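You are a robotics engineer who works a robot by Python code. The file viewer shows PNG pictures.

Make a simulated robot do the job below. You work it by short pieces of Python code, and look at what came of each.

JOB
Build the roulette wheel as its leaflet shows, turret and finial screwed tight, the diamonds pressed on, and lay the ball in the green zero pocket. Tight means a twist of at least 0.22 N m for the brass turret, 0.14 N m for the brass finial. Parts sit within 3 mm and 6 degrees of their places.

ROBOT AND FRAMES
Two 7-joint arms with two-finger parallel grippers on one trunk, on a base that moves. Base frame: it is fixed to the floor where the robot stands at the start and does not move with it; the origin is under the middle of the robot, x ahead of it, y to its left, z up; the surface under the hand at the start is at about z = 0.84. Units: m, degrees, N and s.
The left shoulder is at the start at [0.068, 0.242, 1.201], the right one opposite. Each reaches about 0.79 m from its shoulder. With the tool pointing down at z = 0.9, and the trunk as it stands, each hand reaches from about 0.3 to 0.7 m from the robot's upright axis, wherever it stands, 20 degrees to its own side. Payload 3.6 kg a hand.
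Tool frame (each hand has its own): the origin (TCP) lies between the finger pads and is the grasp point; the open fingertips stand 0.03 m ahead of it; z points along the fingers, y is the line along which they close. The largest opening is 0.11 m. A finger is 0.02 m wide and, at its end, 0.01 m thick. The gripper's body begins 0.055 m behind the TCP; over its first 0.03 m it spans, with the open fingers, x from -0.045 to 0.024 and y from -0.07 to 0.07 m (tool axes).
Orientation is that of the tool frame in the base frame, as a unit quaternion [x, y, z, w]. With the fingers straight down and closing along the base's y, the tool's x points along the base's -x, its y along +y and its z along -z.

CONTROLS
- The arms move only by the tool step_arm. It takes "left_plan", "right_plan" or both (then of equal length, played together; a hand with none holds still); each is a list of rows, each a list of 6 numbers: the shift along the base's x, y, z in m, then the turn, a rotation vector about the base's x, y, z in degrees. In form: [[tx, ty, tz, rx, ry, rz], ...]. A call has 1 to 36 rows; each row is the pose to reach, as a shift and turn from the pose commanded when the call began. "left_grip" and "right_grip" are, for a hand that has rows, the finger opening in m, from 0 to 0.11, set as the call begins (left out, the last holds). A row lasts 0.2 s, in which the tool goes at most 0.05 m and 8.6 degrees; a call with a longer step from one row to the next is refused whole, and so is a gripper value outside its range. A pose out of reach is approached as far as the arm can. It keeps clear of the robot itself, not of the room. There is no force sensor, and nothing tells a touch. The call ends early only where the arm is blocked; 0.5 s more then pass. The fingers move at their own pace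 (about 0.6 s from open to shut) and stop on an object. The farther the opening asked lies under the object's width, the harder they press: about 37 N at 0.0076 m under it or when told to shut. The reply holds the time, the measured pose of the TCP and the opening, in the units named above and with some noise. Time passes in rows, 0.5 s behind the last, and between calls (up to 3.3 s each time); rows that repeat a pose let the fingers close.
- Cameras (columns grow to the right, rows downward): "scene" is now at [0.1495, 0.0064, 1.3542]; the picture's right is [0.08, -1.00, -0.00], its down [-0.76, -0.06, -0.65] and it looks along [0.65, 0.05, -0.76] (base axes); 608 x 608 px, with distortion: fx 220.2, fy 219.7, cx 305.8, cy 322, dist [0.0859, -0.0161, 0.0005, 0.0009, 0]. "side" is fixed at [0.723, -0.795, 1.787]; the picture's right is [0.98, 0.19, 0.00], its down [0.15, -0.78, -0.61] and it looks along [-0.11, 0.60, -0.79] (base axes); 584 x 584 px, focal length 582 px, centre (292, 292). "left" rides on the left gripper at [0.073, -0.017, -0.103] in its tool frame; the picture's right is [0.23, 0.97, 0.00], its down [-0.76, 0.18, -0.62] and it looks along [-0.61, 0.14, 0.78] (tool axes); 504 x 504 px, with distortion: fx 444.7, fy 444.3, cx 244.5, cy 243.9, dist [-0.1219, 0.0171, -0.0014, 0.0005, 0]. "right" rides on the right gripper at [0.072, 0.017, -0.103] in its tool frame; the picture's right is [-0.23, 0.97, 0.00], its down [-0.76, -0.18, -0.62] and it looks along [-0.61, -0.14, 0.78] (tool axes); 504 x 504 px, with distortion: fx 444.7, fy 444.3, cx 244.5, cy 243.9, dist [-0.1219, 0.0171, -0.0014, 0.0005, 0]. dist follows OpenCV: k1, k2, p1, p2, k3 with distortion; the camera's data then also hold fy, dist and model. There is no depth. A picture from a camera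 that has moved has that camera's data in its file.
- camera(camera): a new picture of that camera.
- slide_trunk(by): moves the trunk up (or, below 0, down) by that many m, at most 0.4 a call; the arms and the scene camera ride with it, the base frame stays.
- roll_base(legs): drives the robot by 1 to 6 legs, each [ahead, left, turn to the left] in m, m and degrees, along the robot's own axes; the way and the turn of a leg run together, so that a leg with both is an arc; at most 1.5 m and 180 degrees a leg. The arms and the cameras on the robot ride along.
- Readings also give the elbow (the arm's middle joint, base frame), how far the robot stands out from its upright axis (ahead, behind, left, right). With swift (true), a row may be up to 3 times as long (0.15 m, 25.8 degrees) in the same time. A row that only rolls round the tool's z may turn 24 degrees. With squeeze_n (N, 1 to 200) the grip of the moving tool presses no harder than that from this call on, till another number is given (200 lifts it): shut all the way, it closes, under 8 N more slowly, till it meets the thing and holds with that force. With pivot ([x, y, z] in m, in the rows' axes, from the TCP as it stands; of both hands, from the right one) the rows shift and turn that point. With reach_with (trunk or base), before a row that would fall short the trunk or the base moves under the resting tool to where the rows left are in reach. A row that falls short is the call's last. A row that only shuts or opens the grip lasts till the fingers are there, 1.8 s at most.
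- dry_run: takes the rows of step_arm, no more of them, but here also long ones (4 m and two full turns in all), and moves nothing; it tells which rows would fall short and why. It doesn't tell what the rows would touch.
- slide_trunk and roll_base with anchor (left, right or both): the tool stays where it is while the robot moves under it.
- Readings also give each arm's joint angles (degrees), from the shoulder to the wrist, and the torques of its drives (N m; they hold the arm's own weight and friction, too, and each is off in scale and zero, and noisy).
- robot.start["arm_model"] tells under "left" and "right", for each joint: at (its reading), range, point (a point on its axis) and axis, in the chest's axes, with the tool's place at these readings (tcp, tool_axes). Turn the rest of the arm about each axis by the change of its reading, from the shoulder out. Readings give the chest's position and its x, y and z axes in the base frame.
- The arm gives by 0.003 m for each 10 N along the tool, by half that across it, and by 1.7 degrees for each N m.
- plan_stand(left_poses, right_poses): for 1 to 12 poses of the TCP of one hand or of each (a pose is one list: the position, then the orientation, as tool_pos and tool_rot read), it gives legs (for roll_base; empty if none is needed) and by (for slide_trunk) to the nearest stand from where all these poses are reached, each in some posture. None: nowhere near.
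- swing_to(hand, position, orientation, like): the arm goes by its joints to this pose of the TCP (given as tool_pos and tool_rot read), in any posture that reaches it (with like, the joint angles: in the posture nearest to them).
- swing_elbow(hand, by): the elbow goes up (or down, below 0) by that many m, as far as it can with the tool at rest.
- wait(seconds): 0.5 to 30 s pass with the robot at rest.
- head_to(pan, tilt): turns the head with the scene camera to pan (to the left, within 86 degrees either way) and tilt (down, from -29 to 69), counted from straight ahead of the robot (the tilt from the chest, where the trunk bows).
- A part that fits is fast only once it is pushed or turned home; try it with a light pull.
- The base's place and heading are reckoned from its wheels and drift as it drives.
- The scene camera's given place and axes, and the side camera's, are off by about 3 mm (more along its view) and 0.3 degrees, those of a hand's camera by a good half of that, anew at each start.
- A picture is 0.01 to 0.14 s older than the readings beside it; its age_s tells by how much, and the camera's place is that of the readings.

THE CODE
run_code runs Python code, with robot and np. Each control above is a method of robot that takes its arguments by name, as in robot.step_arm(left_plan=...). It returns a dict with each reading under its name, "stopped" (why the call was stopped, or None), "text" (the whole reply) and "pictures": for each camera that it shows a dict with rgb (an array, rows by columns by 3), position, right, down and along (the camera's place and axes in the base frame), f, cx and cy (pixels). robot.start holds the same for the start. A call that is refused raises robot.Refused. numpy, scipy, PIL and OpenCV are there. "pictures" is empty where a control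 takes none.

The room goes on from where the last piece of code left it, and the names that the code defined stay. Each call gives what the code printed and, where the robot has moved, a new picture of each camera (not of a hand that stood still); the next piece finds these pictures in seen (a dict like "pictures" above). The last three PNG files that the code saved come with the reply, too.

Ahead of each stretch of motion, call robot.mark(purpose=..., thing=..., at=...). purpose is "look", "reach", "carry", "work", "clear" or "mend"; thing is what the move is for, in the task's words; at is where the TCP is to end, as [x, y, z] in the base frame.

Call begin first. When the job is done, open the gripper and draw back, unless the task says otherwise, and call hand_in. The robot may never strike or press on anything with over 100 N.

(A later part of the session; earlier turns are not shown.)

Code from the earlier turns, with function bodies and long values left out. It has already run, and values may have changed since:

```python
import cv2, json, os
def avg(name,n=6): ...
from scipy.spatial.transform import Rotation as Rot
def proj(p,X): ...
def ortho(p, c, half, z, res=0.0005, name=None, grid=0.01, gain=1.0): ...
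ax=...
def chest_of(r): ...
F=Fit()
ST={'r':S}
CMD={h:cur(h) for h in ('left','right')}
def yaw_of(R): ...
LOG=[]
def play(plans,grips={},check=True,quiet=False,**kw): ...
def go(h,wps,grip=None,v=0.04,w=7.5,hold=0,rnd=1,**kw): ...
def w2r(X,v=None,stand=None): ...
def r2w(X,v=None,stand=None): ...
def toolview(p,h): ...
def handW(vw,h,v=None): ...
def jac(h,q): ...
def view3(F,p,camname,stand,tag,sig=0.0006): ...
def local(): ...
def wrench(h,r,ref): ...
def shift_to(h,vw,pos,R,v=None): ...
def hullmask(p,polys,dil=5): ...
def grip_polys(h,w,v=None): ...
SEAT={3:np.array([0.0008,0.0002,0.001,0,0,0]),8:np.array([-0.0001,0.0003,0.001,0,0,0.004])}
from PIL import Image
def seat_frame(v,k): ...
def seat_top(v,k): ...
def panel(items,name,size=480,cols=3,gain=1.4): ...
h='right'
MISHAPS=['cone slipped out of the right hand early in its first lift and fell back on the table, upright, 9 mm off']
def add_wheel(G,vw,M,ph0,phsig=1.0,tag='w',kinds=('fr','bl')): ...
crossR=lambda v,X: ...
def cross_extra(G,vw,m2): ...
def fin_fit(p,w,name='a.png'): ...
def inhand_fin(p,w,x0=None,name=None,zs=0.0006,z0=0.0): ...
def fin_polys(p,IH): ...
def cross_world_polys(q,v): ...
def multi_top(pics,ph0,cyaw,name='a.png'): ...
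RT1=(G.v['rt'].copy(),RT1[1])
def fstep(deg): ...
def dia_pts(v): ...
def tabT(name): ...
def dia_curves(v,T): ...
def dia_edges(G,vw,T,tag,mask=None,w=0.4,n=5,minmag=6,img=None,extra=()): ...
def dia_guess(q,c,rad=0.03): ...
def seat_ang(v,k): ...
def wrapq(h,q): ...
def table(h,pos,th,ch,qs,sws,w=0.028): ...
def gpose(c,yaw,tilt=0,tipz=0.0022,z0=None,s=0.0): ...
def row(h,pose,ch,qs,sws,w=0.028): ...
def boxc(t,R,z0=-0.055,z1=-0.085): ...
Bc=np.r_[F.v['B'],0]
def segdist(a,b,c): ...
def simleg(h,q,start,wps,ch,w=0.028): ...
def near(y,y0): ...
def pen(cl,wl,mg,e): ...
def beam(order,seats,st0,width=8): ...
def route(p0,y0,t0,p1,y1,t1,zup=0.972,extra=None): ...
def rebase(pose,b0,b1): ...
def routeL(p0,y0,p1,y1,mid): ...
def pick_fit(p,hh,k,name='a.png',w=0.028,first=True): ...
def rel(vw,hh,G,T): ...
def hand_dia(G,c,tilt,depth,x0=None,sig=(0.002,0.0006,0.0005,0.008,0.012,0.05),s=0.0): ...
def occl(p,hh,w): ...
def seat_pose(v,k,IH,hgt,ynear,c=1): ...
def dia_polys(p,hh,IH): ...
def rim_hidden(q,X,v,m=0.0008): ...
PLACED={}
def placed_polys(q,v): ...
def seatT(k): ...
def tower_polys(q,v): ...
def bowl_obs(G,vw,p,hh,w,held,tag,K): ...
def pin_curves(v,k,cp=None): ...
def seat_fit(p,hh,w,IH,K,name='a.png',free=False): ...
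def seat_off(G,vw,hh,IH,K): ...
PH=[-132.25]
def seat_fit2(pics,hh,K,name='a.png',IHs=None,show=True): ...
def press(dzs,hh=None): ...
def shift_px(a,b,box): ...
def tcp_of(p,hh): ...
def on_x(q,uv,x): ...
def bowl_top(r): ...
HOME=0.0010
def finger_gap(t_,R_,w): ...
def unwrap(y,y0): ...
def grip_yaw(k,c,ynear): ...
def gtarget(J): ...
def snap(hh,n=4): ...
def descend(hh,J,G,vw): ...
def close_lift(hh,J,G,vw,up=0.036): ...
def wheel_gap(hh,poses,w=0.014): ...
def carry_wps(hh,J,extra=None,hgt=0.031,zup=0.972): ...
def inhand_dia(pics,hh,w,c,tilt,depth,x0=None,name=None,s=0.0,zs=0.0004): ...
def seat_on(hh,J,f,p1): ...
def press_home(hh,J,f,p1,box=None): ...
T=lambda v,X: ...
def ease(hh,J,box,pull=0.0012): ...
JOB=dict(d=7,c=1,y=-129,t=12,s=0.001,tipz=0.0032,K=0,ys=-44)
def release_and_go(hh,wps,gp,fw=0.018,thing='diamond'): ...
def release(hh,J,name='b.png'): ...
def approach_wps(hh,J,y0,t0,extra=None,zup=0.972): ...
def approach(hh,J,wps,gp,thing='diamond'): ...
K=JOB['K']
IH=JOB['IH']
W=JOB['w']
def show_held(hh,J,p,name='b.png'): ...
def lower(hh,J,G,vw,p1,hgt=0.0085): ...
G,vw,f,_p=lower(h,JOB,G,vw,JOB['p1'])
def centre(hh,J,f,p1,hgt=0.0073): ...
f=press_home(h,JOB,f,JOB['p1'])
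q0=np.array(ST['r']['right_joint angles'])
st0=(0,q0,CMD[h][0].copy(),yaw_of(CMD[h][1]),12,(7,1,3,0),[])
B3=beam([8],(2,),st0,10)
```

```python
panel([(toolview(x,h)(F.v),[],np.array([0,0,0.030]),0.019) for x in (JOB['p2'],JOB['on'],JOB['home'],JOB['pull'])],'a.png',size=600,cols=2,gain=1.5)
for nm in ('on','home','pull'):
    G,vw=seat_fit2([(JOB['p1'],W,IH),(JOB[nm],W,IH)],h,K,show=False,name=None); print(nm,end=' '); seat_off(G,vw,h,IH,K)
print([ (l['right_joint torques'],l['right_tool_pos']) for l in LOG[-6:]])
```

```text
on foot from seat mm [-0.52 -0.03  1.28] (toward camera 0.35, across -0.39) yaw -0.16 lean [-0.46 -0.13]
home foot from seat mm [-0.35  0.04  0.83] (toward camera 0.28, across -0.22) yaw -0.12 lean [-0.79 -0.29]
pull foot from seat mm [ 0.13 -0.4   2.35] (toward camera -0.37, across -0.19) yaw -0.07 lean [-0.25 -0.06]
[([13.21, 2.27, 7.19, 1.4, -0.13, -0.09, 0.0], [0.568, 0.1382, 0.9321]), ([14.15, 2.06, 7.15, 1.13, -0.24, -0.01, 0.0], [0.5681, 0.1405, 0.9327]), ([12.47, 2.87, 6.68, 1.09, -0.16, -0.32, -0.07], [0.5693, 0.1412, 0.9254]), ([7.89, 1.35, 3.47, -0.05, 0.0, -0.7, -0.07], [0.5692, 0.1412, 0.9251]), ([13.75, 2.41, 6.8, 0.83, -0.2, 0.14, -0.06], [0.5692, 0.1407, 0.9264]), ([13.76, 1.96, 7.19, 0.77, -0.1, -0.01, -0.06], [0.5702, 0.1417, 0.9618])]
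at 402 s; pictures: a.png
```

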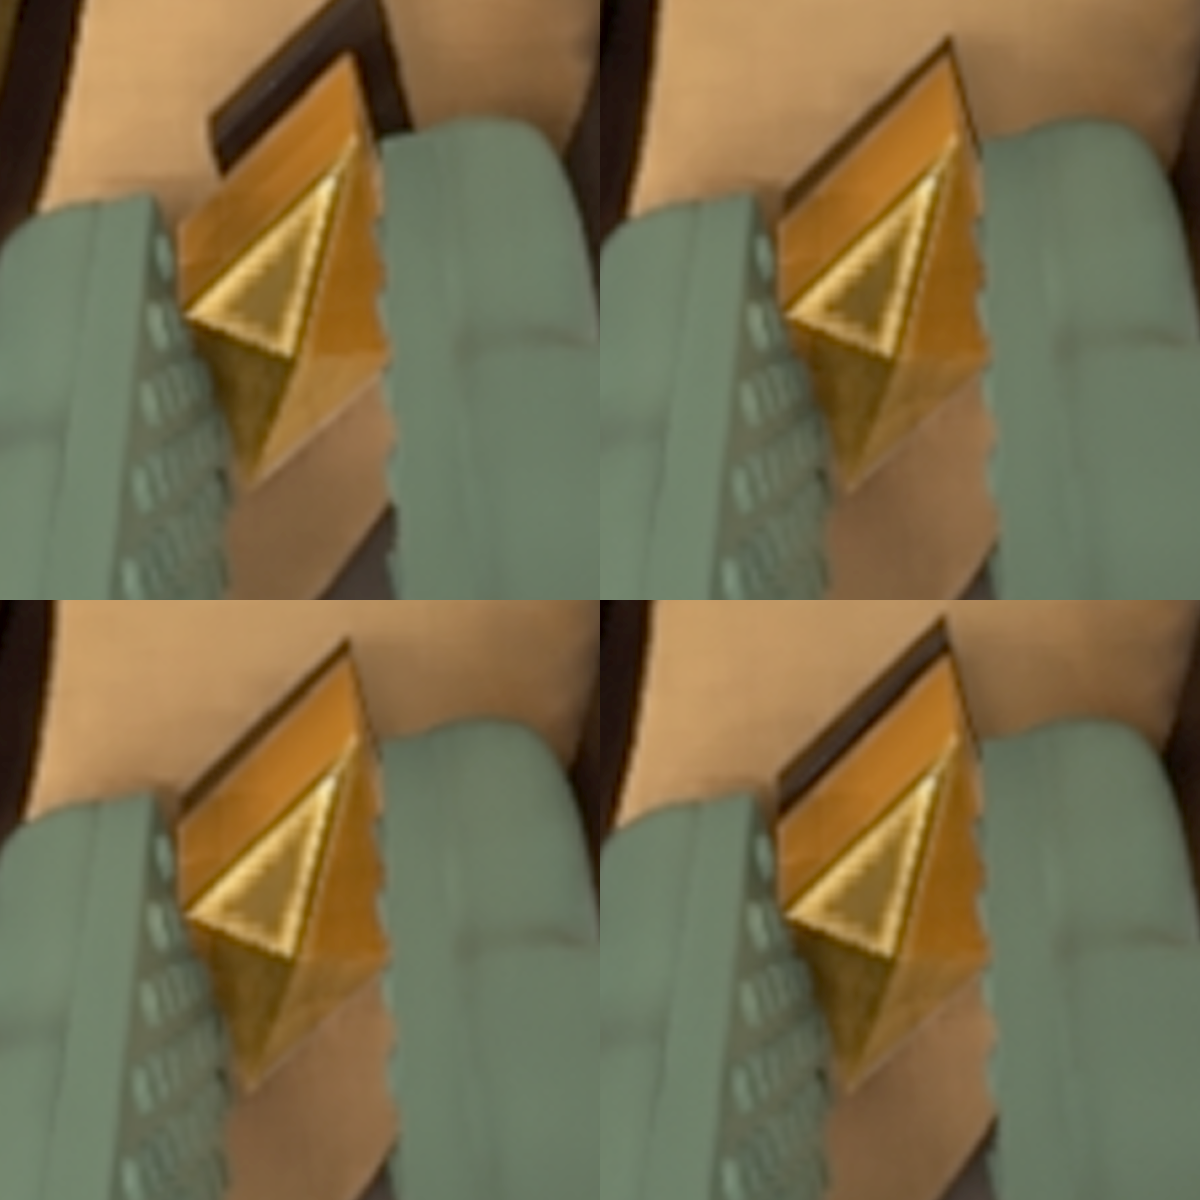

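```python
from scipy.ndimage import map_coordinates
import matplotlib; matplotlib.use('Agg'); import matplotlib.pyplot as plt
def wall_img(q,v,K,j,zs,ts):
    c=seat_top(v,K); a,b=c[j],c[(j+1)%4]; X=a[None,None]+(b-a)[None,None]*ts[None,:,None]+np.array([0,0,1.])*zs[:,None,None]; uv=proj(q,X)
    return np.stack([map_coordinates(q['rgb'][...,k].astype(float),[uv[...,1],uv[...,0]],order=3) for k in range(3)],-1)
zs=np.linspace(0.011,-0.005,321); ts=np.linspace(-0.1,1.1,300); fig,ax=plt.subplots(2,5,figsize=(17,9))
for i,nm in enumerate(('p1','p2','home','pull','after')):
    I=IH if nm!='after' else None; PL=dict(PLACED); 
    if nm!='after': PLACED.pop(0,None)
    G,vw=seat_fit2([(JOB[nm],W if I else 0.0175,I)],h,0,show=False,name=None); PLACED.update(PL); v=G.v; q=vw(v); c=seat_top(v,0)
    nr=[np.array([(c[(j+1)%4]-c[j])[1],-(c[(j+1)%4]-c[j])[0],0]) for j in range(4)]; d=q['position']-c.mean(0); j=int(np.argmax([n@d for n in nr])); 
    im=wall_img(q,v,0,j,zs,ts); ax[0,i].imshow(np.clip(im/255,0,1)**0.7,extent=(ts[0]*16.5,ts[-1]*16.5,zs[-1]*1e3,zs[0]*1e3)); ax[0,i].set_title(nm+' view %.0f deg'%np.degrees(np.arctan2(d@nr[j]/np.linalg.norm(nr[j]),d[2])))
    pr=im[:,100:200].mean(1)
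    for k,cc in enumerate('rgb'): ax[1,i].plot(pr[:,k],zs*1e3,cc)
    ax[1,i].grid(); ax[1,i].set_yticks(range(-5,12))
plt.tight_layout(); plt.savefig('a.png',dpi=90); plt.close()
```

```text
Traceback (most recent call last):
  File "code264", line 2, in <module>
    import matplotlib; matplotlib.use('Agg'); import matplotlib.pyplot as plt
    ^^^^^^^^^^^^^^^^^
ModuleNotFoundError: No module named 'matplotlib'
at 402 s; pictures: none, as the robot has not moved
```

```python
def wall_img(q,v,K,j,zs,ts):
    c=seat_top(v,K); a,b=c[j],c[(j+1)%4]; X=a[None,None]+(b-a)[None,None]*ts[None,:,None]+np.array([0,0,1.])*zs[:,None,None]; uv=proj(q,X)
    return np.stack([map_coordinates(q['rgb'][...,k].astype(float),[uv[...,1],uv[...,0]],order=3) for k in range(3)],-1)
def wall_panel(items,name):
    zs=np.linspace(0.011,-0.005,481); ts=np.linspace(-0.1,1.1,300); cols=[]
    for q,v,K,lab in items:
        c=seat_top(v,K); nr=[np.array([(c[(j+1)%4]-c[j])[1],-(c[(j+1)%4]-c[j])[0],0]) for j in range(4)]; d=q['position']-c.mean(0); j=int(np.argmax([n@d for n in nr]))
        im=wall_img(q,v,K,j,zs,ts); pr=im[:,100:200].mean(1); top=np.ascontiguousarray((255*np.clip(im/255,0,1)**0.7).astype(np.uint8)); bot=np.full_like(top,255)
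        for z in range(-5,12):
            y=int((11-z)*30); cv2.line(bot,(0,y),(299,y),(150,150,150) if z else (0,0,0),1); cv2.putText(bot,str(z),(275,y-2),0,0.4,(0,0,0),1); cv2.line(top,(0,y),(8 if z else 25,y),(0,255,255),1)
        for k,cc in enumerate([(255,0,0),(0,160,0),(0,0,255)]): cv2.polylines(bot,[np.c_[pr[:,k]*1.15,np.arange(481)].astype(np.int32)],False,cc,1)
        cv2.putText(top,lab+' %.0f deg'%np.degrees(np.arctan2(d@nr[j]/np.linalg.norm(nr[j]),d[2])),(30,20),0,0.6,(255,255,255),2); cols.append(np.vstack([top,bot]))
    Image.fromarray(np.hstack(cols)).save(name)
its=[]
for i,nm in enumerate(('p1','p2','home','pull','after')):
    I=IH if nm!='after' else None; PL=dict(PLACED)
    if nm!='after': PLACED.pop(0,None)
    G,vw=seat_fit2([(JOB[nm],W if I else 0.0175,I)],h,0,show=False,name=None); PLACED.update(PL); its.append((vw(G.v),G.v,0,nm))
wall_panel(its,'a.png')
wall_panel([(its[i][0],its[i][1],7,'seat7 '+its[i][3]) for i in (0,1,4)],'b.png')
```

```text
at 402 s; pictures: a.png, b.png
```

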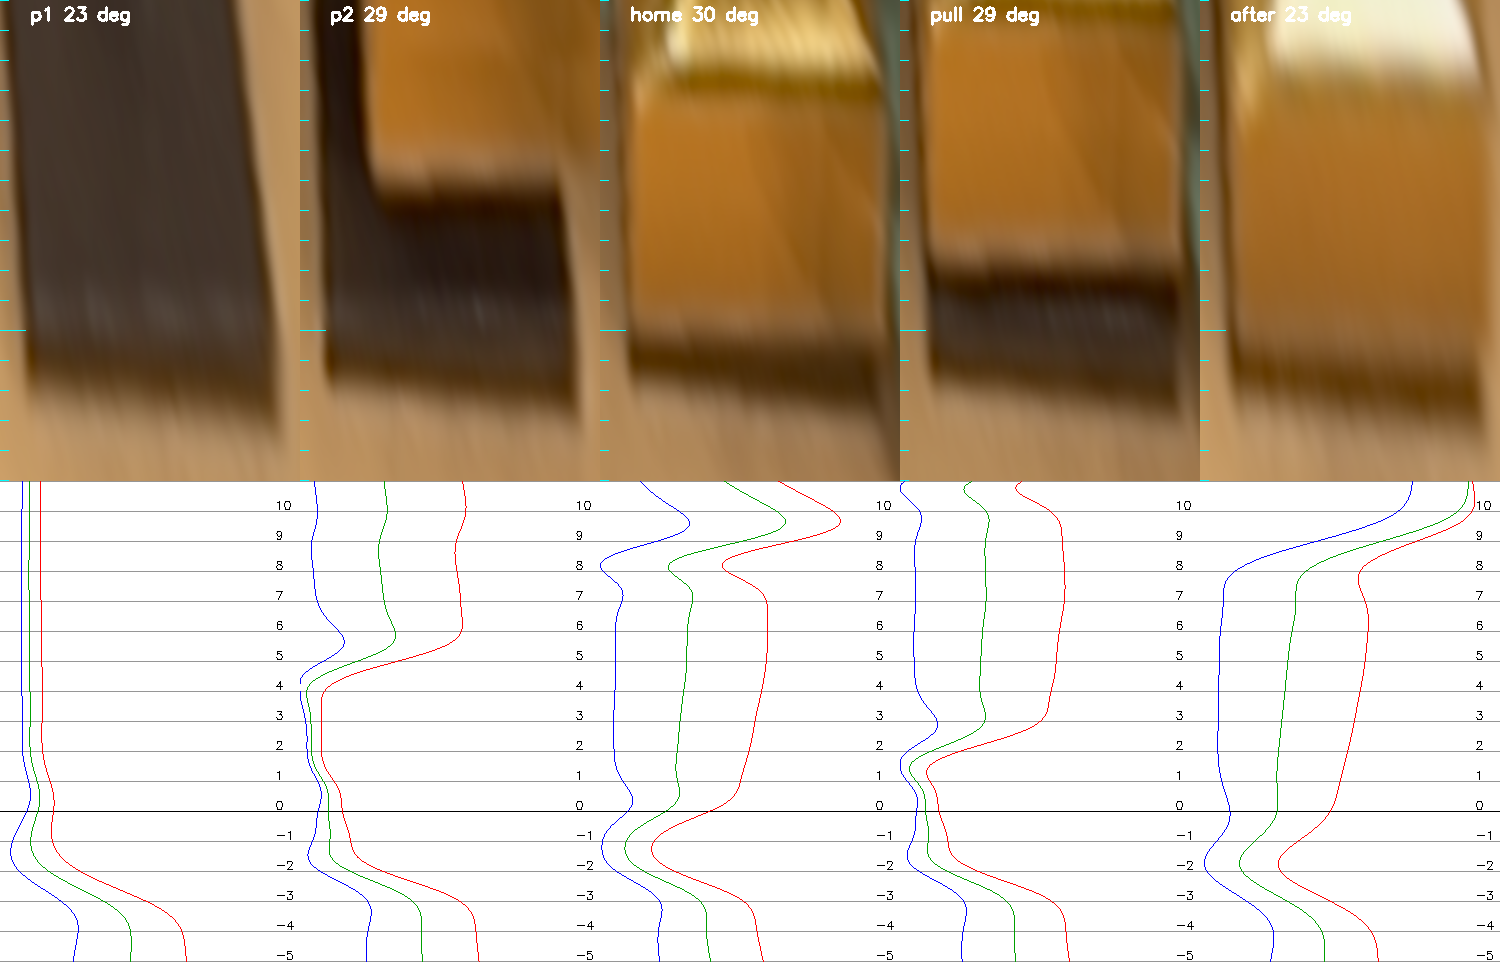

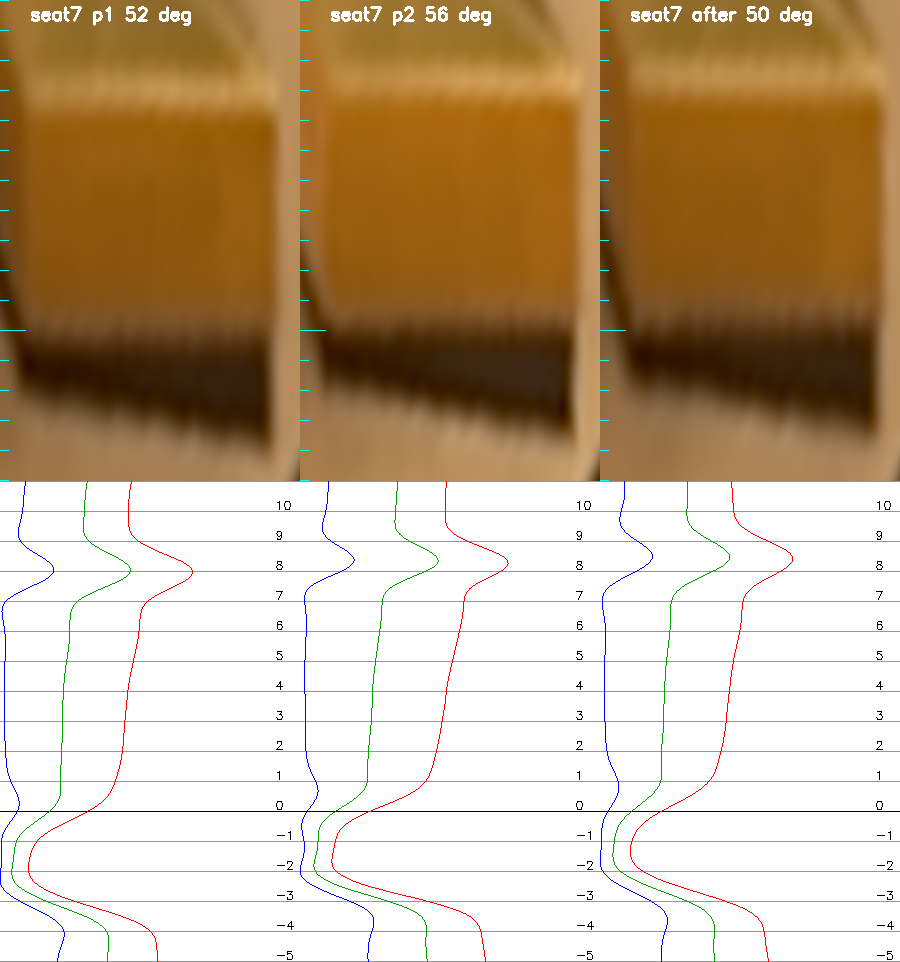

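```python
MISHAPS.append('fourth diamond: test pull (about 3 N) lifted it 1.5 mm; gripped and pressed again')
p0_,R0_=CMD[h]; robot.mark(purpose='mend',thing='diamond',at=[float(x) for x in p0_-[0,0,0.038]])
def on_seat(hh,p,K,w,name=None):
    """the diamond on seat K in the tool frame, by its outline"""
    G,vw=seat_fit2([(p,w,None)],hh,K,name=None,show=False); v=G.v; t_,R_=handW(vw,hh,v); o=seat_frame(v,K)[0]+[0,0,HOME]
    print('seat in tool mm',(R_.inv().apply(o-t_)*1e3).round(2),'tips over seat %.2f'%((t_+R_.apply([0,0,0.03])-o)[2]*1e3)); return G,vw
G,vw=on_seat(h,JOB['after'],0,0.0175)
g=gpose(seat_frame(G.v,0)[0],yaw_of(R0_),12,tipz=0.0033,z0=0.8904+HOME,s=0.0015); tg=shift_to(h,vw,g[0],handW(vw,h,G.v)[1],G.v); print((tg[0]-p0_)*1e3)
r=go(h,[(tg[0]+[0,0,0.012],R0_,0.014),(tg[0],R0_,0.006)],hold=1,quiet=True); p=avg(h,6); RR120=p; G,vw=on_seat(h,p,0,0.0175)
panel([(toolview(p,h)(F.v),[],np.array([0,0,0.030]),0.02)],'a.png',size=600)
```

```text
seat in tool mm [10.17 -1.09 69.44] tips over seat 40.70
[ -0.5595  -0.3779 -37.4195]
seat in tool mm [ 2.66  0.61 35.17] tips over seat 5.62
at 403 s; pictures: scene, right, side, a.png
```

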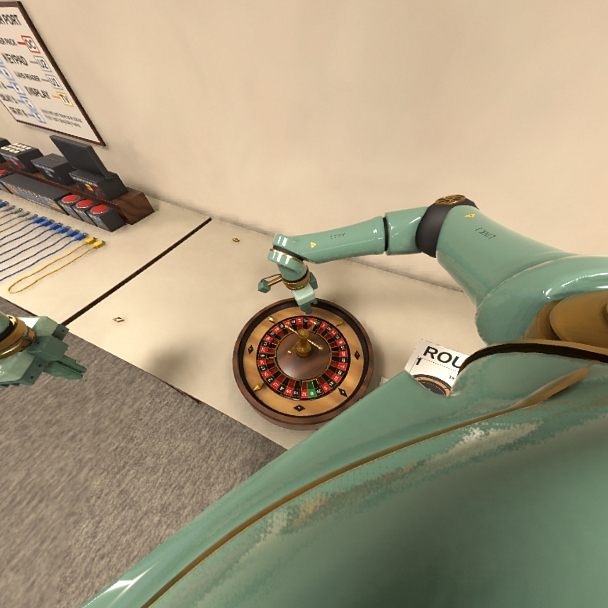

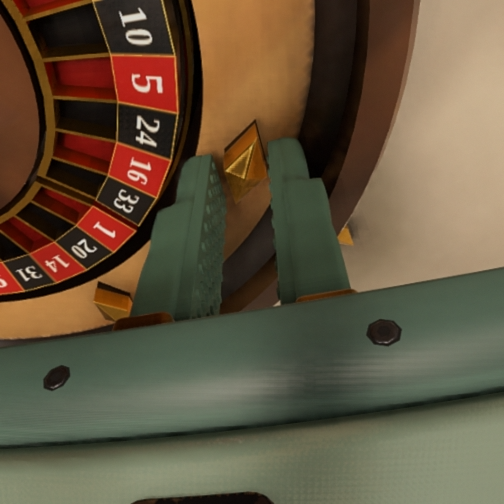

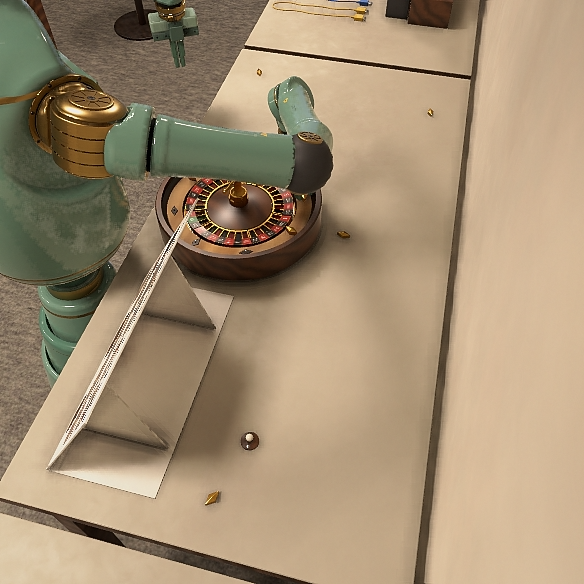

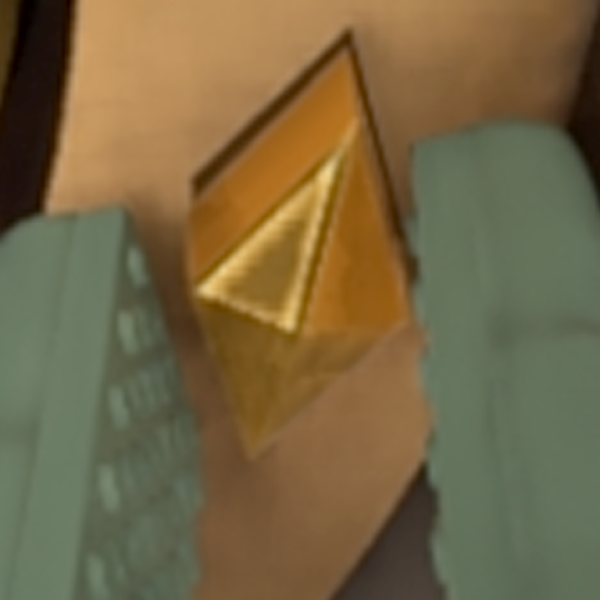

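```python
print(ST['r']['right_tool_pos'],CMD[h][0])
A,Bp=JOB['home'],RR120
print('numbers',shift_px(A,Bp,(100,130,175,240)),'apron edge R',shift_px(A,Bp,(285,60,330,135)),'facet',shift_px(A,Bp,(229,150,252,186)))
# local homography of the apron level from the fitted views
PL=dict(PLACED); PLACED.pop(0); 
G=local(); G.par('rimi',F.v['rimi'],[0.0005]); G.par('rt',RT1[0].copy(),[0.0005,0.0005,0.0004,0.004,0.004]); G.par('phx',[PH[0]],[1.0])
for n,s0 in SEAT.items(): G.par('s%d'%n,s0,[0.0004,0.0004,0.0003,0.003,0.003,0.004])
pics=[(JOB['p1'],W,IH),(A,W,IH),(Bp,0.0175,(IH[0]+[0.0005,0.0003,0.0005],IH[1]))]; vws=[view3(G,p_,h,'R3','x%d'%i,0.0015) for i,(p_,_,_) in enumerate(pics)]
for i in range(3): G.prior['n_x%d'%i]=(np.zeros(6),np.array([0.0015]*3+[0.0008]*3))
for rng in ((6,3.5),(2,1.2)):
    G.obs=[]
    for i,((p_,w_,I),vw) in enumerate(zip(pics,vws)):
        held=dia_polys(p_,h,I); bowl_obs(G,vw,p_,h,w_,held,'%d'%i,0); add_wheel(G,vw,hullmask(p_,grip_polys(h,w_)+held+tower_polys(vw(G.v),G.v),3),PH[0],tag='w%d_'%i)
    G.solve(rng,show=False)
PLACED.update(PL); v=G.v
for i in (1,2): t_,R_=handW(vws[i],h,v); print('tcp',t_.round(4))
o=seat_frame(v,0)[0]; ims=[ortho(vws[i](v),o[:2],0.02,0.8904,res=0.00006,grid=0,gain=1.3) for i in (1,2)]
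for im in ims:
    P=seat_top(v,0); u=np.c_[(o[1]+0.02-P[:,1])/0.00006,(o[0]+0.02-P[:,0])/0.00006]; 
    for x in u: cv2.drawMarker(im,tuple(int(a) for a in x),(0,255,255),cv2.MARKER_CROSS,10,1)
Image.fromarray(np.hstack(ims)).save('a.png')
wall_panel([(vws[i](v),v,0,n) for i,n in ((0,'bare'),(1,'pressed'),(2,'now'))],'b.png')
```

```text
[0.5677, 0.1409, 0.9273] [0.5685 0.1387 0.9246]
numbers [ 1.88 -4.94] apron edge R [ 0.54 -4.54] facet [ 0.44 -4.35]
tcp [0.5682 0.1399 0.9237]
tcp [0.5681 0.1396 0.926 ]
at 403 s; pictures: a.png, b.png
```

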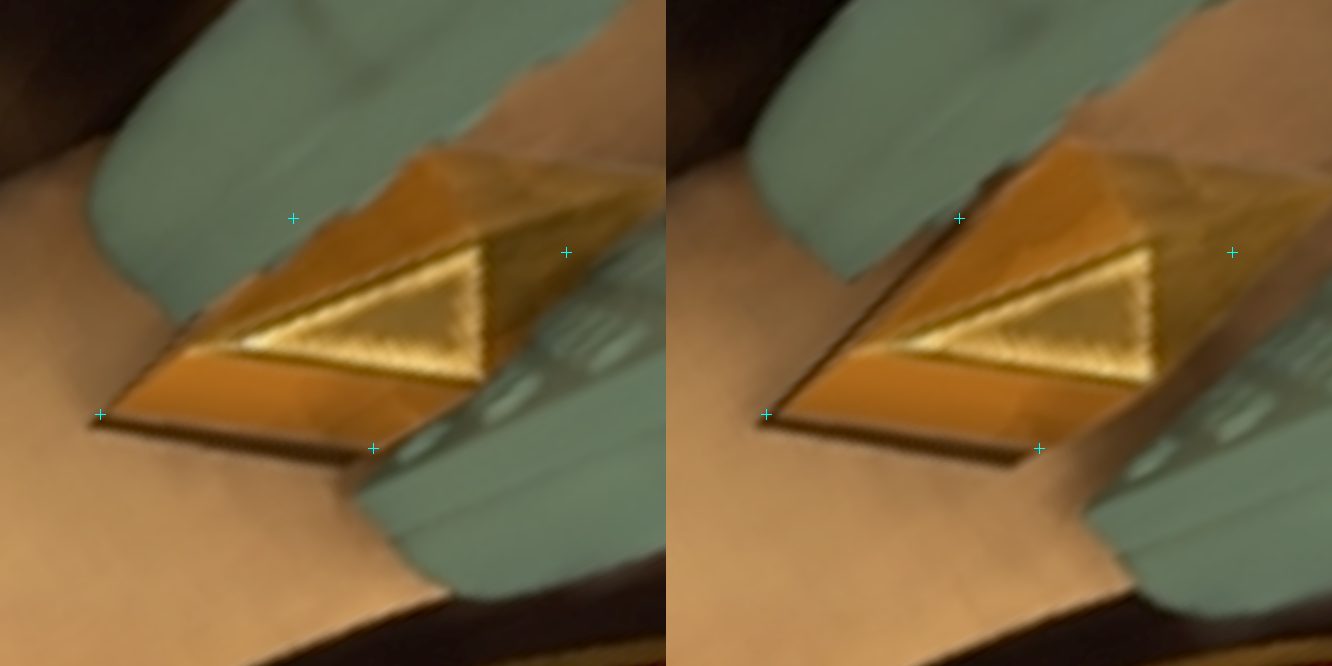

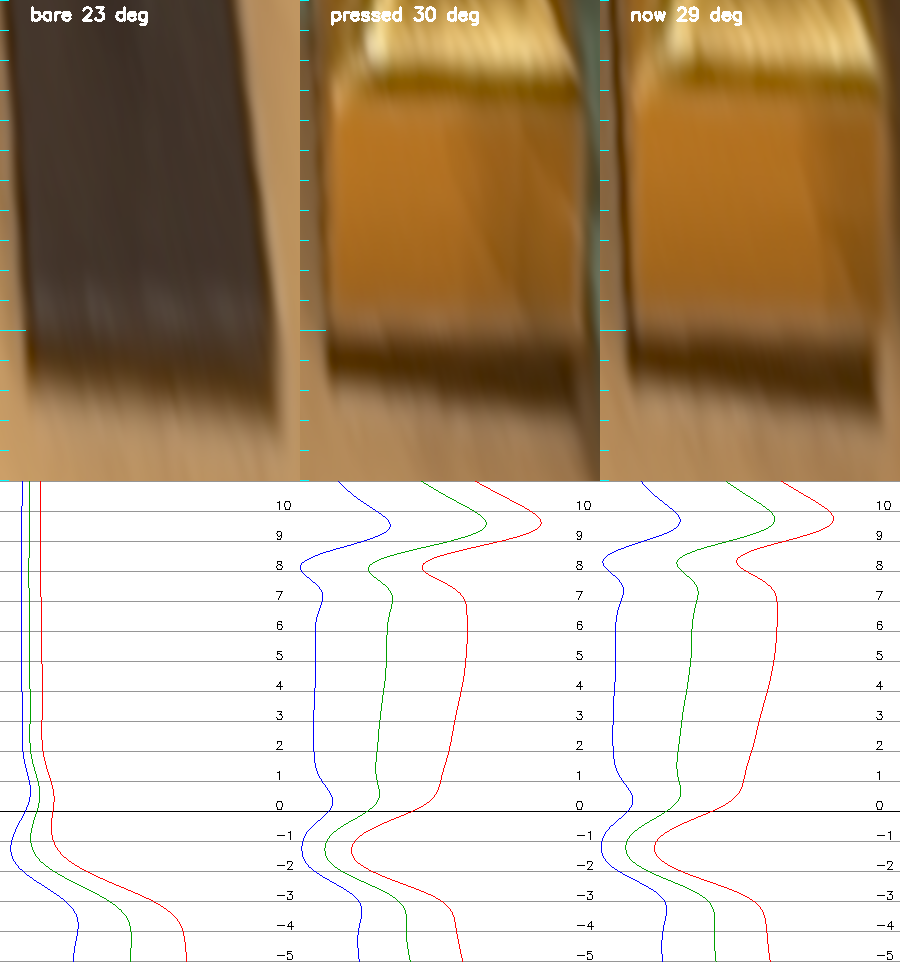

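```python
p0_,R0_=CMD[h]; d=np.array([0.0001,0.0002,-0.0018])
r=play({h:[(p0_+d,R0_)]*2},quiet=True); p=avg(h,4); print(r['right_tool_pos'],'facet vs pressed',shift_px(A,p,(229,150,252,186)),'numbers',shift_px(A,p,(100,130,175,240)))
RR121=p; refR=r
```

```text
[0.5677, 0.141, 0.9272] facet vs pressed [ 0.06 -3.99] numbers [ 1.49 -4.43]
at 404 s; pictures: scene, side
```

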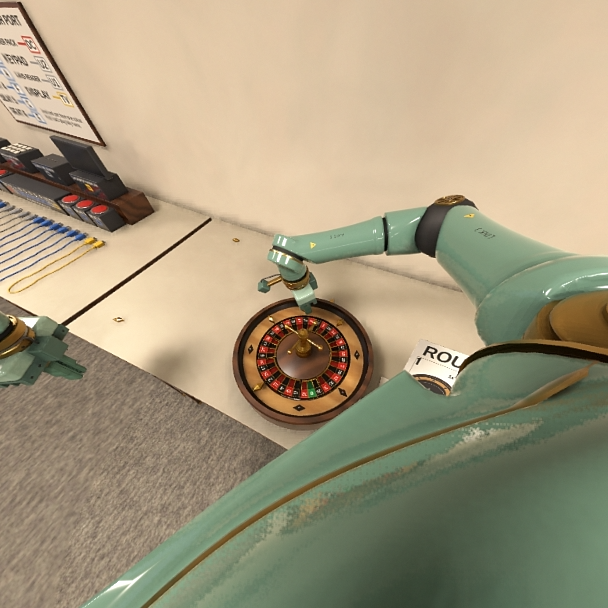

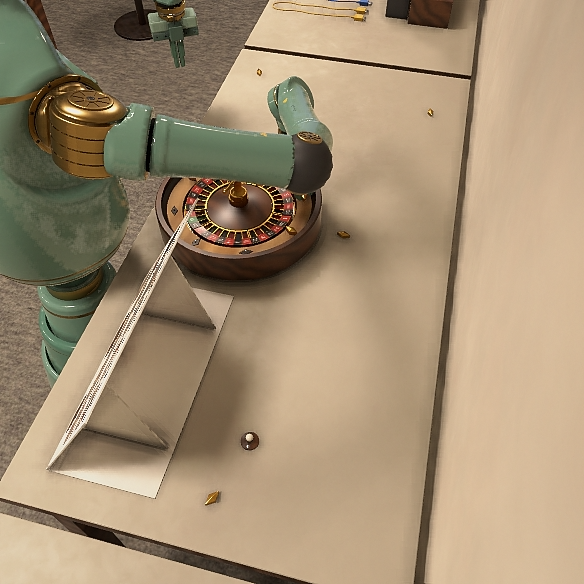

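```python
print('F',wrench(h,r,JOB['ref']),r['right_joint torques'],JOB['ref']['right_joint torques'])
def wrench6(hh,r,ref):
    q=np.array(r[hh+'_joint angles']); p,R,P,A_,J=jac(hh,q); c,C=chest_of(r); dt=np.array(r[hh+'_joint torques'])-np.array(ref[hh+'_joint torques']); wt=np.array([1/.4,1/.4,1/.3,1/.3,1/.1,1/.1,1/.06])
    x=-np.linalg.lstsq(J.T*wt[:,None],dt*wt,rcond=None)[0]; return (C@x[:3]).round(1),(C@x[3:]).round(2)
print(wrench6(h,r,JOB['ref'])); print('pressed',wrench6(h,LOG[-5],JOB['ref']),LOG[-5]['right_tool_pos'])
for i,w_ in ((1,0.0129),(2,0.0175)):
    t_,R_=handW(vws[i],h,v); P=np.array([[x,s*(w_/2+y),0.030] for s in (-1,1) for y in (0,0.01) for x in (-0.01,0.01)]); X=t_+R_.apply(P); rr=np.hypot(*(X[:,:2]-v['B']).T)
    print(i,[(tuple((a*1e3).round(1)),round(b,4),round(c,4)) for a,b,c in zip(P[:,:2].tolist() and P[:,:2],rr,X[:,2])][4:])
panel([(toolview(x,h)(F.v),[],np.array([0,0.008,0.020]),0.035) for x in (A,RR121)],'a.png',size=750,gain=2.0)
```

```text
F [-0.9 -4.  12.6] [10.29, 1.13, 4.95, -0.15, -0.37, -0.91, -0.07] [14.15, 2.06, 7.15, 1.13, -0.24, -0.01, 0.0]
(array([-2. , -5.7, 13.1]), array([ 0.36, -0.29,  0.03]))
pressed (array([-1.1, -3.5, 17.1]), array([ 0.22, -0.32,  0.01])) [0.5692, 0.1412, 0.9251]
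1 [((np.float64(-10.0), np.float64(6.4)), np.float64(0.153), np.float64(0.8966)), ((np.float64(10.0), np.float64(6.4)), np.float64(0.1445), np.float64(0.8924)), ((np.float64(-10.0), np.float64(16.4)), np.float64(0.1618), np.float64(0.8968)), ((np.float64(10.0), np.float64(16.4)), np.float64(0.1538), np.float64(0.8925))]
2 [((np.float64(-10.0), np.float64(8.8)), np.float64(0.1547), np.float64(0.8989)), ((np.float64(10.0), np.float64(8.8)), np.float64(0.1463), np.float64(0.8947)), ((np.float64(-10.0), np.float64(18.8)), np.float64(0.1635), np.float64(0.899)), ((np.float64(10.0), np.float64(18.8)), np.float64(0.1556), np.float64(0.8947))]
at 404 s; pictures: a.png
```

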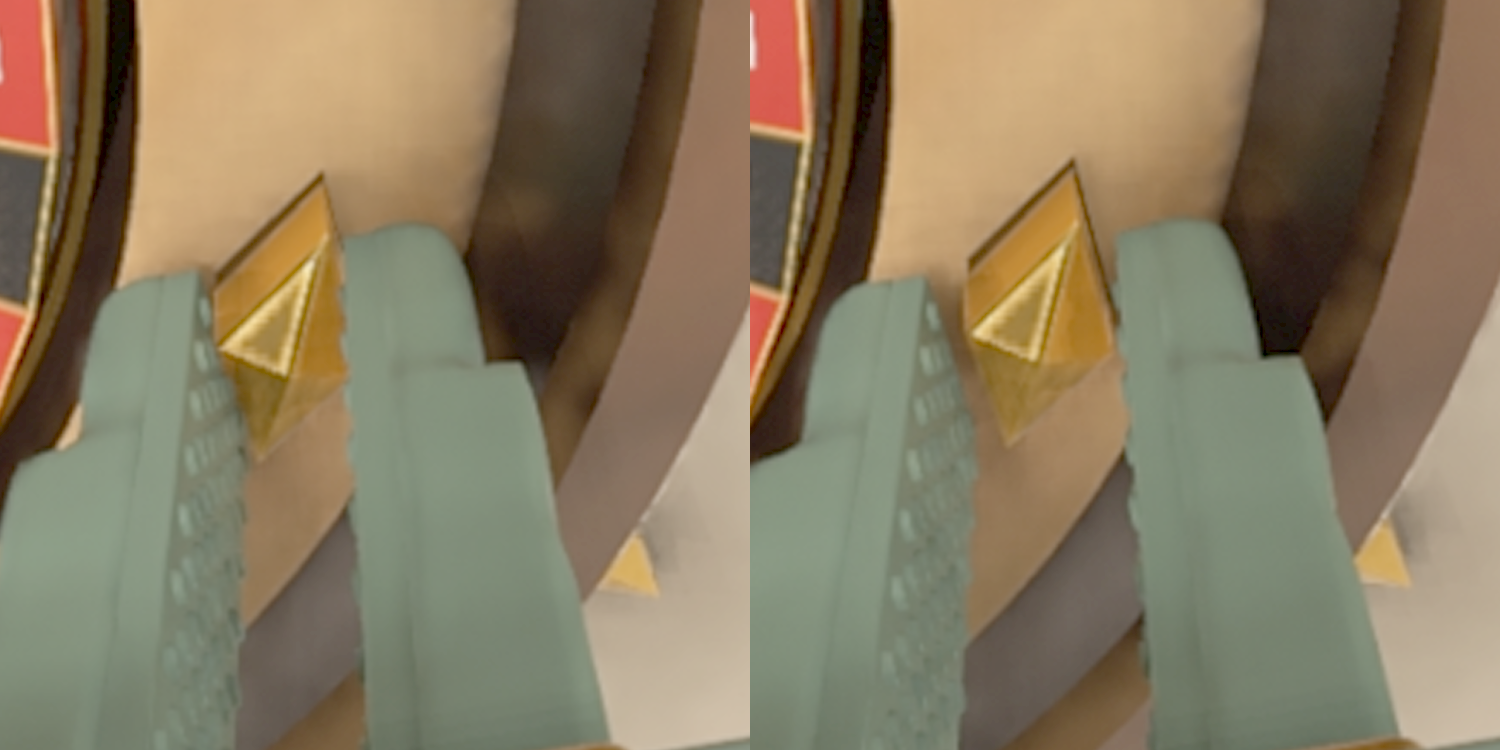

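```python
n0=len(LOG)-52
for i in range(n0,len(LOG)): print(i,round(LOG[i]['t'],1),LOG[i]['right_tool_pos'],LOG[i]['right_gripper_width'],LOG[i]['right_joint torques'])
```

```text
164 328.6 [0.6359, -0.1545, 0.8951] 0.028 [3.86, 9.01, 5.58, 1.04, -0.13, -0.12, -0.02]
165 329.8 [0.6372, -0.1574, 0.8721] 0.0209 [3.72, 9.6, 5.39, 1.08, -0.16, -0.18, 0.0]
166 331.1 [0.6363, -0.1558, 0.8718] 0.0127 [4.42, 8.55, 5.7, 0.52, -0.09, -0.13, -0.05]
167 332.4 [0.6353, -0.1555, 0.9062] 0.0127 [3.97, 8.79, 5.94, 1.12, -0.18, -0.04, 0.01]
168 334.9 [0.5689, 0.0293, 0.9529] 0.0127 [8.75, 5.48, 7.14, 1.92, -0.03, -0.21, -0.04]
169 336.4 [0.5665, 0.029, 0.9266] 0.0127 [9.46, 4.41, 6.81, 1.56, -0.18, -0.19, -0.01]
170 337.4 [0.566, 0.0288, 0.9238] 0.0127 [8.51, 5.84, 6.34, 2.09, -0.06, -0.16, 0.0]
171 338.0 [0.5663, 0.0287, 0.9239] 0.0127 [6.06, 3.86, 4.26, 1.76, 0.02, -0.3, 0.05]
172 338.6 [0.5663, 0.0287, 0.9238] 0.0126 [3.37, 4.61, 2.27, 0.58, -0.22, -0.44, -0.05]
173 339.2 [0.565, 0.03, 0.9224] 0.0128 [0.96, 2.61, -0.21, -0.32, -0.08, -0.48, -0.02]
174 340.0 [0.5651, 0.0301, 0.9223] 0.0127 [8.68, 5.56, 6.86, 2.77, 0.31, 0.05, -0.04]
175 340.7 [0.5656, 0.0287, 0.9274] 0.0127 [9.42, 5.14, 6.76, 2.14, 0.3, -0.07, -0.04]
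176 341.1 [0.566, 0.0287, 0.9246] 0.0127 [7.83, 5.98, 5.72, 2.28, 0.21, 0.22, 0.02]
177 341.6 [0.5652, 0.0288, 0.9237] 0.0127 [7.5, 5.52, 5.23, 1.73, 0.28, 0.37, 0.0]
178 342.1 [0.5652, 0.0288, 0.9235] 0.0127 [7.49, 5.59, 5.43, 1.93, 0.31, 0.44, -0.01]
179 342.7 [0.5661, 0.0279, 0.9224] 0.0127 [7.45, 5.77, 5.02, 1.05, -0.24, 0.26, -0.08]
180 343.9 [0.566, 0.0281, 0.9223] 0.0127 [7.85, 5.57, 5.88, 2.12, -0.06, -0.22, -0.06]
181 345.9 [0.565, 0.0298, 0.9579] 0.0188 [8.38, 4.58, 6.52, 1.53, -0.1, -0.12, -0.01]
182 348.4 [0.5766, -0.1666, 0.8961] 0.0279 [2.56, 8.57, 4.6, 1.31, -0.17, -0.07, -0.01]
183 349.6 [0.5765, -0.1683, 0.8721] 0.0208 [2.55, 9.29, 4.21, 1.67, -0.16, -0.19, 0.01]
184 350.3 [0.5767, -0.1669, 0.8722] 0.0124 [2.23, 9.94, 4.18, 1.66, -0.17, -0.13, 0.02]
185 351.6 [0.5756, -0.1659, 0.9076] 0.0124 [2.74, 8.61, 4.63, 1.41, -0.04, -0.22, -0.05]
186 355.4 [0.5006, 0.2203, 0.9541] 0.0124 [14.41, 1.34, 7.46, 1.18, -0.05, -0.2, -0.04]
187 356.8 [0.4981, 0.2168, 0.9326] 0.0124 [15.07, 1.35, 7.27, 1.61, -0.11, -0.15, -0.02]
188 357.8 [0.4993, 0.2171, 0.9238] 0.0125 [14.18, 3.29, 6.8, 0.87, -0.52, 0.09, 0.01]
189 358.4 [0.4992, 0.2169, 0.9236] 0.0124 [9.96, 3.85, 3.67, -0.16, -0.86, -0.22, 0.02]
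190 359.3 [0.4992, 0.2171, 0.9237] 0.0124 [15.32, 3.13, 7.55, 0.13, -0.81, -0.19, 0.0]
191 360.4 [0.4993, 0.217, 0.9237] 0.0134 [16.52, 2.95, 7.53, 1.45, -0.33, 0.2, 0.0]
192 361.2 [0.5004, 0.216, 0.926] 0.0172 [15.26, 0.95, 7.18, 1.69, -0.11, -0.15, 0.0]
193 366.5 [0.8195, -0.4208, 0.8961] 0.0172 [0.51, 6.05, 4.56, -2.76, -0.22, -0.32, 0.02]
194 367.8 [0.826, -0.4232, 0.8718] 0.0215 [1.7, 6.48, 3.2, -3.9, -0.18, -0.17, 0.0]
195 368.4 [0.8237, -0.4232, 0.8711] 0.0127 [1.62, 6.23, 2.94, -3.68, -0.13, -0.27, 0.01]
196 369.6 [0.8252, -0.4238, 0.9089] 0.0127 [0.36, 6.01, 4.73, -3.28, -0.2, -0.18, -0.06]
197 375.5 [0.3089, 0.1562, 0.9538] 0.0126 [12.16, -0.76, 6.97, 1.56, -0.05, -0.04, -0.04]
198 376.9 [0.3068, 0.1562, 0.9289] 0.0126 [11.94, -0.74, 6.54, 1.95, -0.08, 0.0, 0.02]
199 377.9 [0.3063, 0.1554, 0.9243] 0.0126 [11.07, 0.13, 6.07, 2.46, 0.32, 0.31, 0.02]
200 378.5 [0.3067, 0.1557, 0.9239] 0.0126 [8.07, -0.34, 2.77, 0.73, -0.01, -0.52, -0.05]
201 379.3 [0.3068, 0.1557, 0.9239] 0.0126 [13.06, 0.53, 7.3, 2.82, 0.33, 0.67, -0.1]
202 381.2 [0.3078, 0.1542, 0.9629] 0.0177 [12.99, -0.36, 6.81, 1.65, -0.01, 0.03, -0.04]
203 387.0 [0.613, -0.5315, 0.8957] 0.0255 [-7.26, 2.02, 5.8, -0.88, -0.28, -0.1, 0.03]
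204 388.4 [0.6047, -0.5395, 0.8716] 0.0206 [-6.56, -0.06, 5.19, -1.27, -0.19, -0.08, -0.01]
205 389.1 [0.6059, -0.5386, 0.8726] 0.0129 [-7.0, -0.03, 5.46, -0.78, -0.28, -0.11, 0.0]
206 390.4 [0.6072, -0.5403, 0.9096] 0.0129 [-6.63, 1.78, 5.89, -1.29, -0.13, 0.01, -0.03]
207 395.2 [0.5723, 0.1455, 0.9538] 0.0129 [13.67, 2.4, 7.38, 1.32, -0.16, -0.08, 0.02]
208 396.4 [0.568, 0.1382, 0.9321] 0.0129 [13.21, 2.27, 7.19, 1.4, -0.13, -0.09, 0.0]
209 397.0 [0.5681, 0.1405, 0.9327] 0.0129 [14.15, 2.06, 7.15, 1.13, -0.24, -0.01, 0.0]
210 398.3 [0.5693, 0.1412, 0.9254] 0.0129 [12.47, 2.87, 6.68, 1.09, -0.16, -0.32, -0.07]
211 398.9 [0.5692, 0.1412, 0.9251] 0.0128 [7.89, 1.35, 3.47, -0.05, 0.0, -0.7, -0.07]
212 399.9 [0.5692, 0.1407, 0.9264] 0.0129 [13.75, 2.41, 6.8, 0.83, -0.2, 0.14, -0.06]
213 401.7 [0.5702, 0.1417, 0.9618] 0.0177 [13.76, 1.96, 7.19, 0.77, -0.1, -0.01, -0.06]
214 403.2 [0.5677, 0.1409, 0.9273] 0.0174 [12.28, 1.87, 5.6, 0.64, -0.42, -0.48, -0.03]
215 403.7 [0.5677, 0.141, 0.9272] 0.0171 [10.29, 1.13, 4.95, -0.15, -0.37, -0.91, -0.07]
at 404 s; pictures: none, as the robot has not moved
```

```python
def refavg(ids,hh='right'): return {hh+'_joint torques':np.mean([LOG[i][hh+'_joint torques'] for i in ids],0)}
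def line(hh,r,ref):
    Fv,M=wrench6(hh,r,ref); R_=Rot.from_quat(r[hh+'_tool_rot']); tip=R_.apply([0,0,0.03]); Mt=M-np.cross(tip,Fv); rr=np.array([-Mt[1],Mt[0],0])/Fv[2]
    t_=r2w(r[hh+'_tool_pos'])+tip; er=(t_-Bc)[:2]; er/=np.linalg.norm(er)
    return 'F %s M %s  acts at tip level, mm from the middle: radial %.0f, along closing %.0f, along pad %.0f'%(Fv,M,1e3*rr[:2]@er,1e3*rr@R_.apply([0,1,0]),1e3*rr@R_.apply([1,0,0]))
for i,ids in [(171,[169,168,181]),(172,[169,168,181]),(173,[169,168,181]),(174,[169,168,181]),(189,[187,192]),(191,[187,192]),(200,[198,197,202]),(201,[198,197,202]),(211,[208,209,213]),(214,[208,209,213]),(215,[208,209,213])]: print(i,line(h,LOG[i],refavg(ids)))
```

```text
171 F [3.  0.8 8.4] M [-0.36  0.4   0.07]  acts at tip level, mm from the middle: radial -32, along closing 46, along pad -58
172 F [ 1.1  3.2 16.4] M [-0.89  0.24 -0.03]  acts at tip level, mm from the middle: radial 11, along closing 60, along pad -17
173 F [ 1.7 -2.  26.7] M [ 0.02  0.24 -0.  ]  acts at tip level, mm from the middle: radial -11, along closing -3, along pad -11
174 F [ 2.1  4.9 -3.5] M [-0.73 -0.   -0.02]  acts at tip level, mm from the middle: radial -93, along closing -251, along pad 18
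189 F [-3.2  3.7 11.9] M [-0.76  0.16  0.04]  acts at tip level, mm from the middle: radial -68, along closing -5, along pad -73
191 F [-2.1  4.  -3.9] M [-0.31  0.06  0.01]  acts at tip level, mm from the middle: radial 99, along closing 0, along pad 110
200 F [ 1.8  0.3 15.2] M [ 0.09  0.09 -0.04]  acts at tip level, mm from the middle: radial 16, along closing -4, along pad 16
201 F [-3.6  5.7 -6.1] M [-0.56 -0.41 -0.08]  acts at tip level, mm from the middle: radial 133, along closing 5, along pad 149
211 F [-0.9 -3.5 16.5] M [ 0.27 -0.18  0.02]  acts at tip level, mm from the middle: radial 16, along closing 24, along pad 13
214 F [-0.5 -1.2  5.9] M [-0.06  0.21 -0.06]  acts at tip level, mm from the middle: radial -36, along closing -26, along pad 26
215 F [-1.9 -5.8 12.5] M [ 0.41 -0.15  0.04]  acts at tip level, mm from the middle: radial 27, along closing 44, along pad 27
at 404 s; pictures: none, as the robot has not moved
```

```python
MISHAPS.append('an open finger rested on the ball track at that diamond with about 13 N')
APEX=0.8904+0.0112
def tip_pose(v,K,yaw,tilt,hgt,s=0.0,side=1):
    """shut fingers, one fingertip hgt over the diamond's top"""
    o=seat_frame(v,K)[0]; t_,R_=gpose(o,yaw,tilt,tipz=hgt+s*np.tan(np.radians(tilt)),z0=APEX,s=s); return t_-R_.apply([0,side*0.003,0]),R_
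p0_,R0_=CMD[h]; t_now=np.array([0.5681,0.1397,0.926]); tp=tip_pose(F.v,0,yaw_of(R0_),12,0.003,s=0.005)
off=r2w(p0_)-t_now; off[2]=0; print('cmd offset',off*1e3,tp[0],wheel_gap(h,[(w2r(tp[0])-[0,0,0.004],tp[1])],0.0))
tgt=w2r(tp[0]); robot.mark(purpose='mend',thing='diamond',at=[float(x) for x in tgt-[0,0,0.003]])
r=play({h:[(p0_+[0,0,dz],R0_) for dz in (0.006,0.012,0.0155)]},quiet=True); print(r['right_tool_pos'],CMD[h][0])
r=play({h:[((CMD[h][0]+tgt)/2+[0,0,0.001],R0_),(tgt,R0_),(tgt,R0_)]},{h:0.0},quiet=True); refR=r; print(r['right_tool_pos'],CMD[h][0],r['right_gripper_width'])
p=avg(h,6); RR122=p; G,vw=on_seat(h,p,0,0.0)
panel([(toolview(p,h)(F.v),[],np.array([0.004,0,0.032]),0.025)],'a.png',size=600)
```

```text
cmd offset [-0.3912 -1.4999  0.    ] [0.5689 0.1358 0.935 ] gap to turret 0.013, to rim 0.010
[0.5686, 0.1402, 0.9372] [0.5686 0.1389 0.9383]
[0.5698, 0.1372, 0.9339] [0.5698 0.1365 0.935 ] 0.0001
seat in tool mm [ 7.27  1.12 42.15] tips over seat 13.40
at 406 s; pictures: scene, right, side, a.png
```

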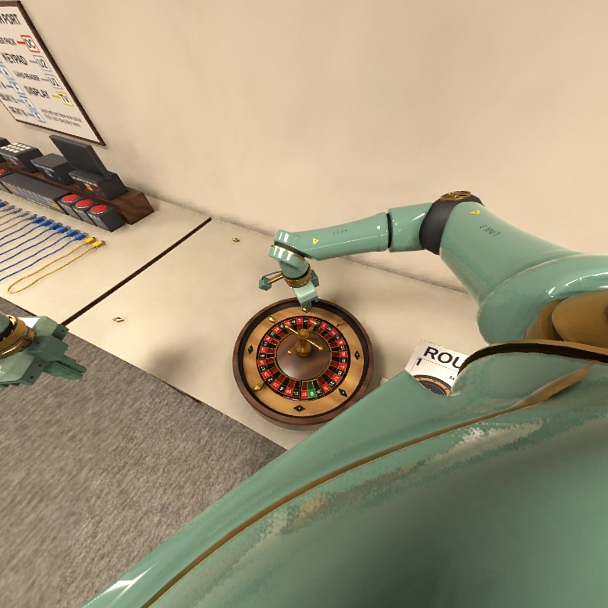

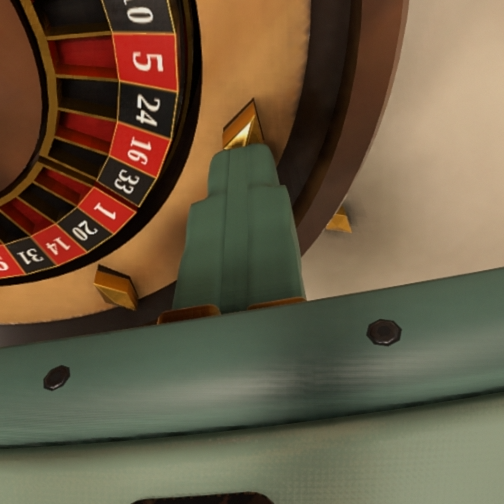

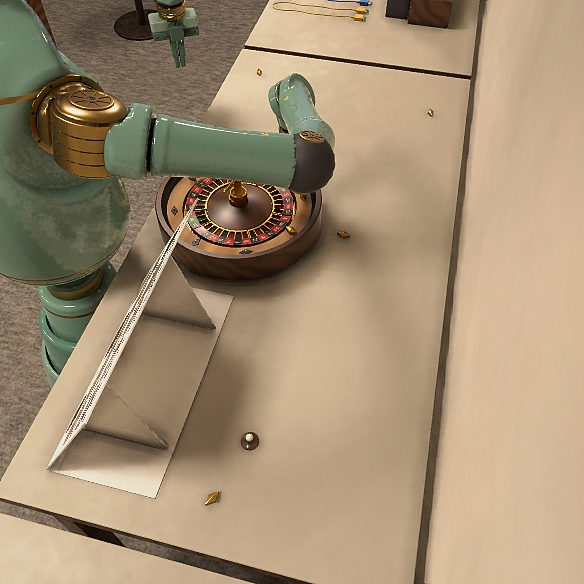

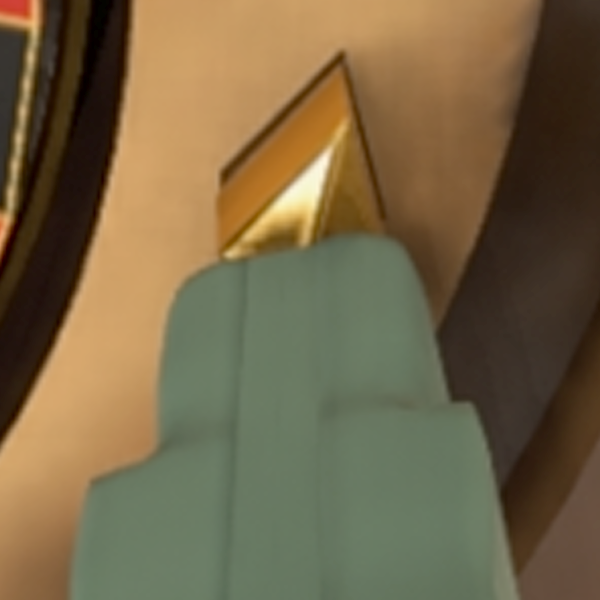

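```python
p0_,R0_=CMD[h]; d=R0_.apply([0,-0.0016,0]); robot.mark(purpose='work',thing='diamond',at=[float(x) for x in p0_+d-[0,0,0.003]]); SER=[RR122]
for dzs in [(0.001,0.0025,0.004),(0.0065,0.009),(0.012,0.015,0.018,0.018)]:
    r=play({h:[(p0_+d-[0,0,dz],R0_) for dz in dzs]},quiet=True); SER.append(avg(h,8)); print('cmd',CMD[h][0][2].round(4),r['right_tool_pos'],'F',wrench(h,r,refR),r['right_gripper_width'],r['stopped'])
    if wrench(h,r,refR)[2]>45: break
its=[]
for i,pp in enumerate(SER): G,vw=seat_fit2([(pp,0.0,None)],h,0,show=False,name=None); its.append((vw(G.v),G.v,0,str(i))); print(handW(vw,h,G.v)[0].round(4))
wall_panel(its,'b.png'); panel([(toolview(x,h)(F.v),[],np.array([0.006,0,0.032]),0.018) for x in SER],'a.png',size=400,cols=4)
```

```text
cmd 0.931 [0.5679, 0.1378, 0.9342] F [-0.1 -1.5  6.7] 0.0001 None
cmd 0.926 [0.5678, 0.1378, 0.934] F [ 2.2 -3.9 18.2] 0.0001 None
cmd 0.917 [0.5676, 0.1378, 0.9338] F [ 3.6 -6.1 35.2] 0.0001 None
[0.5697 0.1374 0.9342]
[0.5685 0.1366 0.9334]
[0.5684 0.1366 0.9333]
[0.5682 0.1364 0.9333]
at 408 s; pictures: scene, side, b.png, a.png
```

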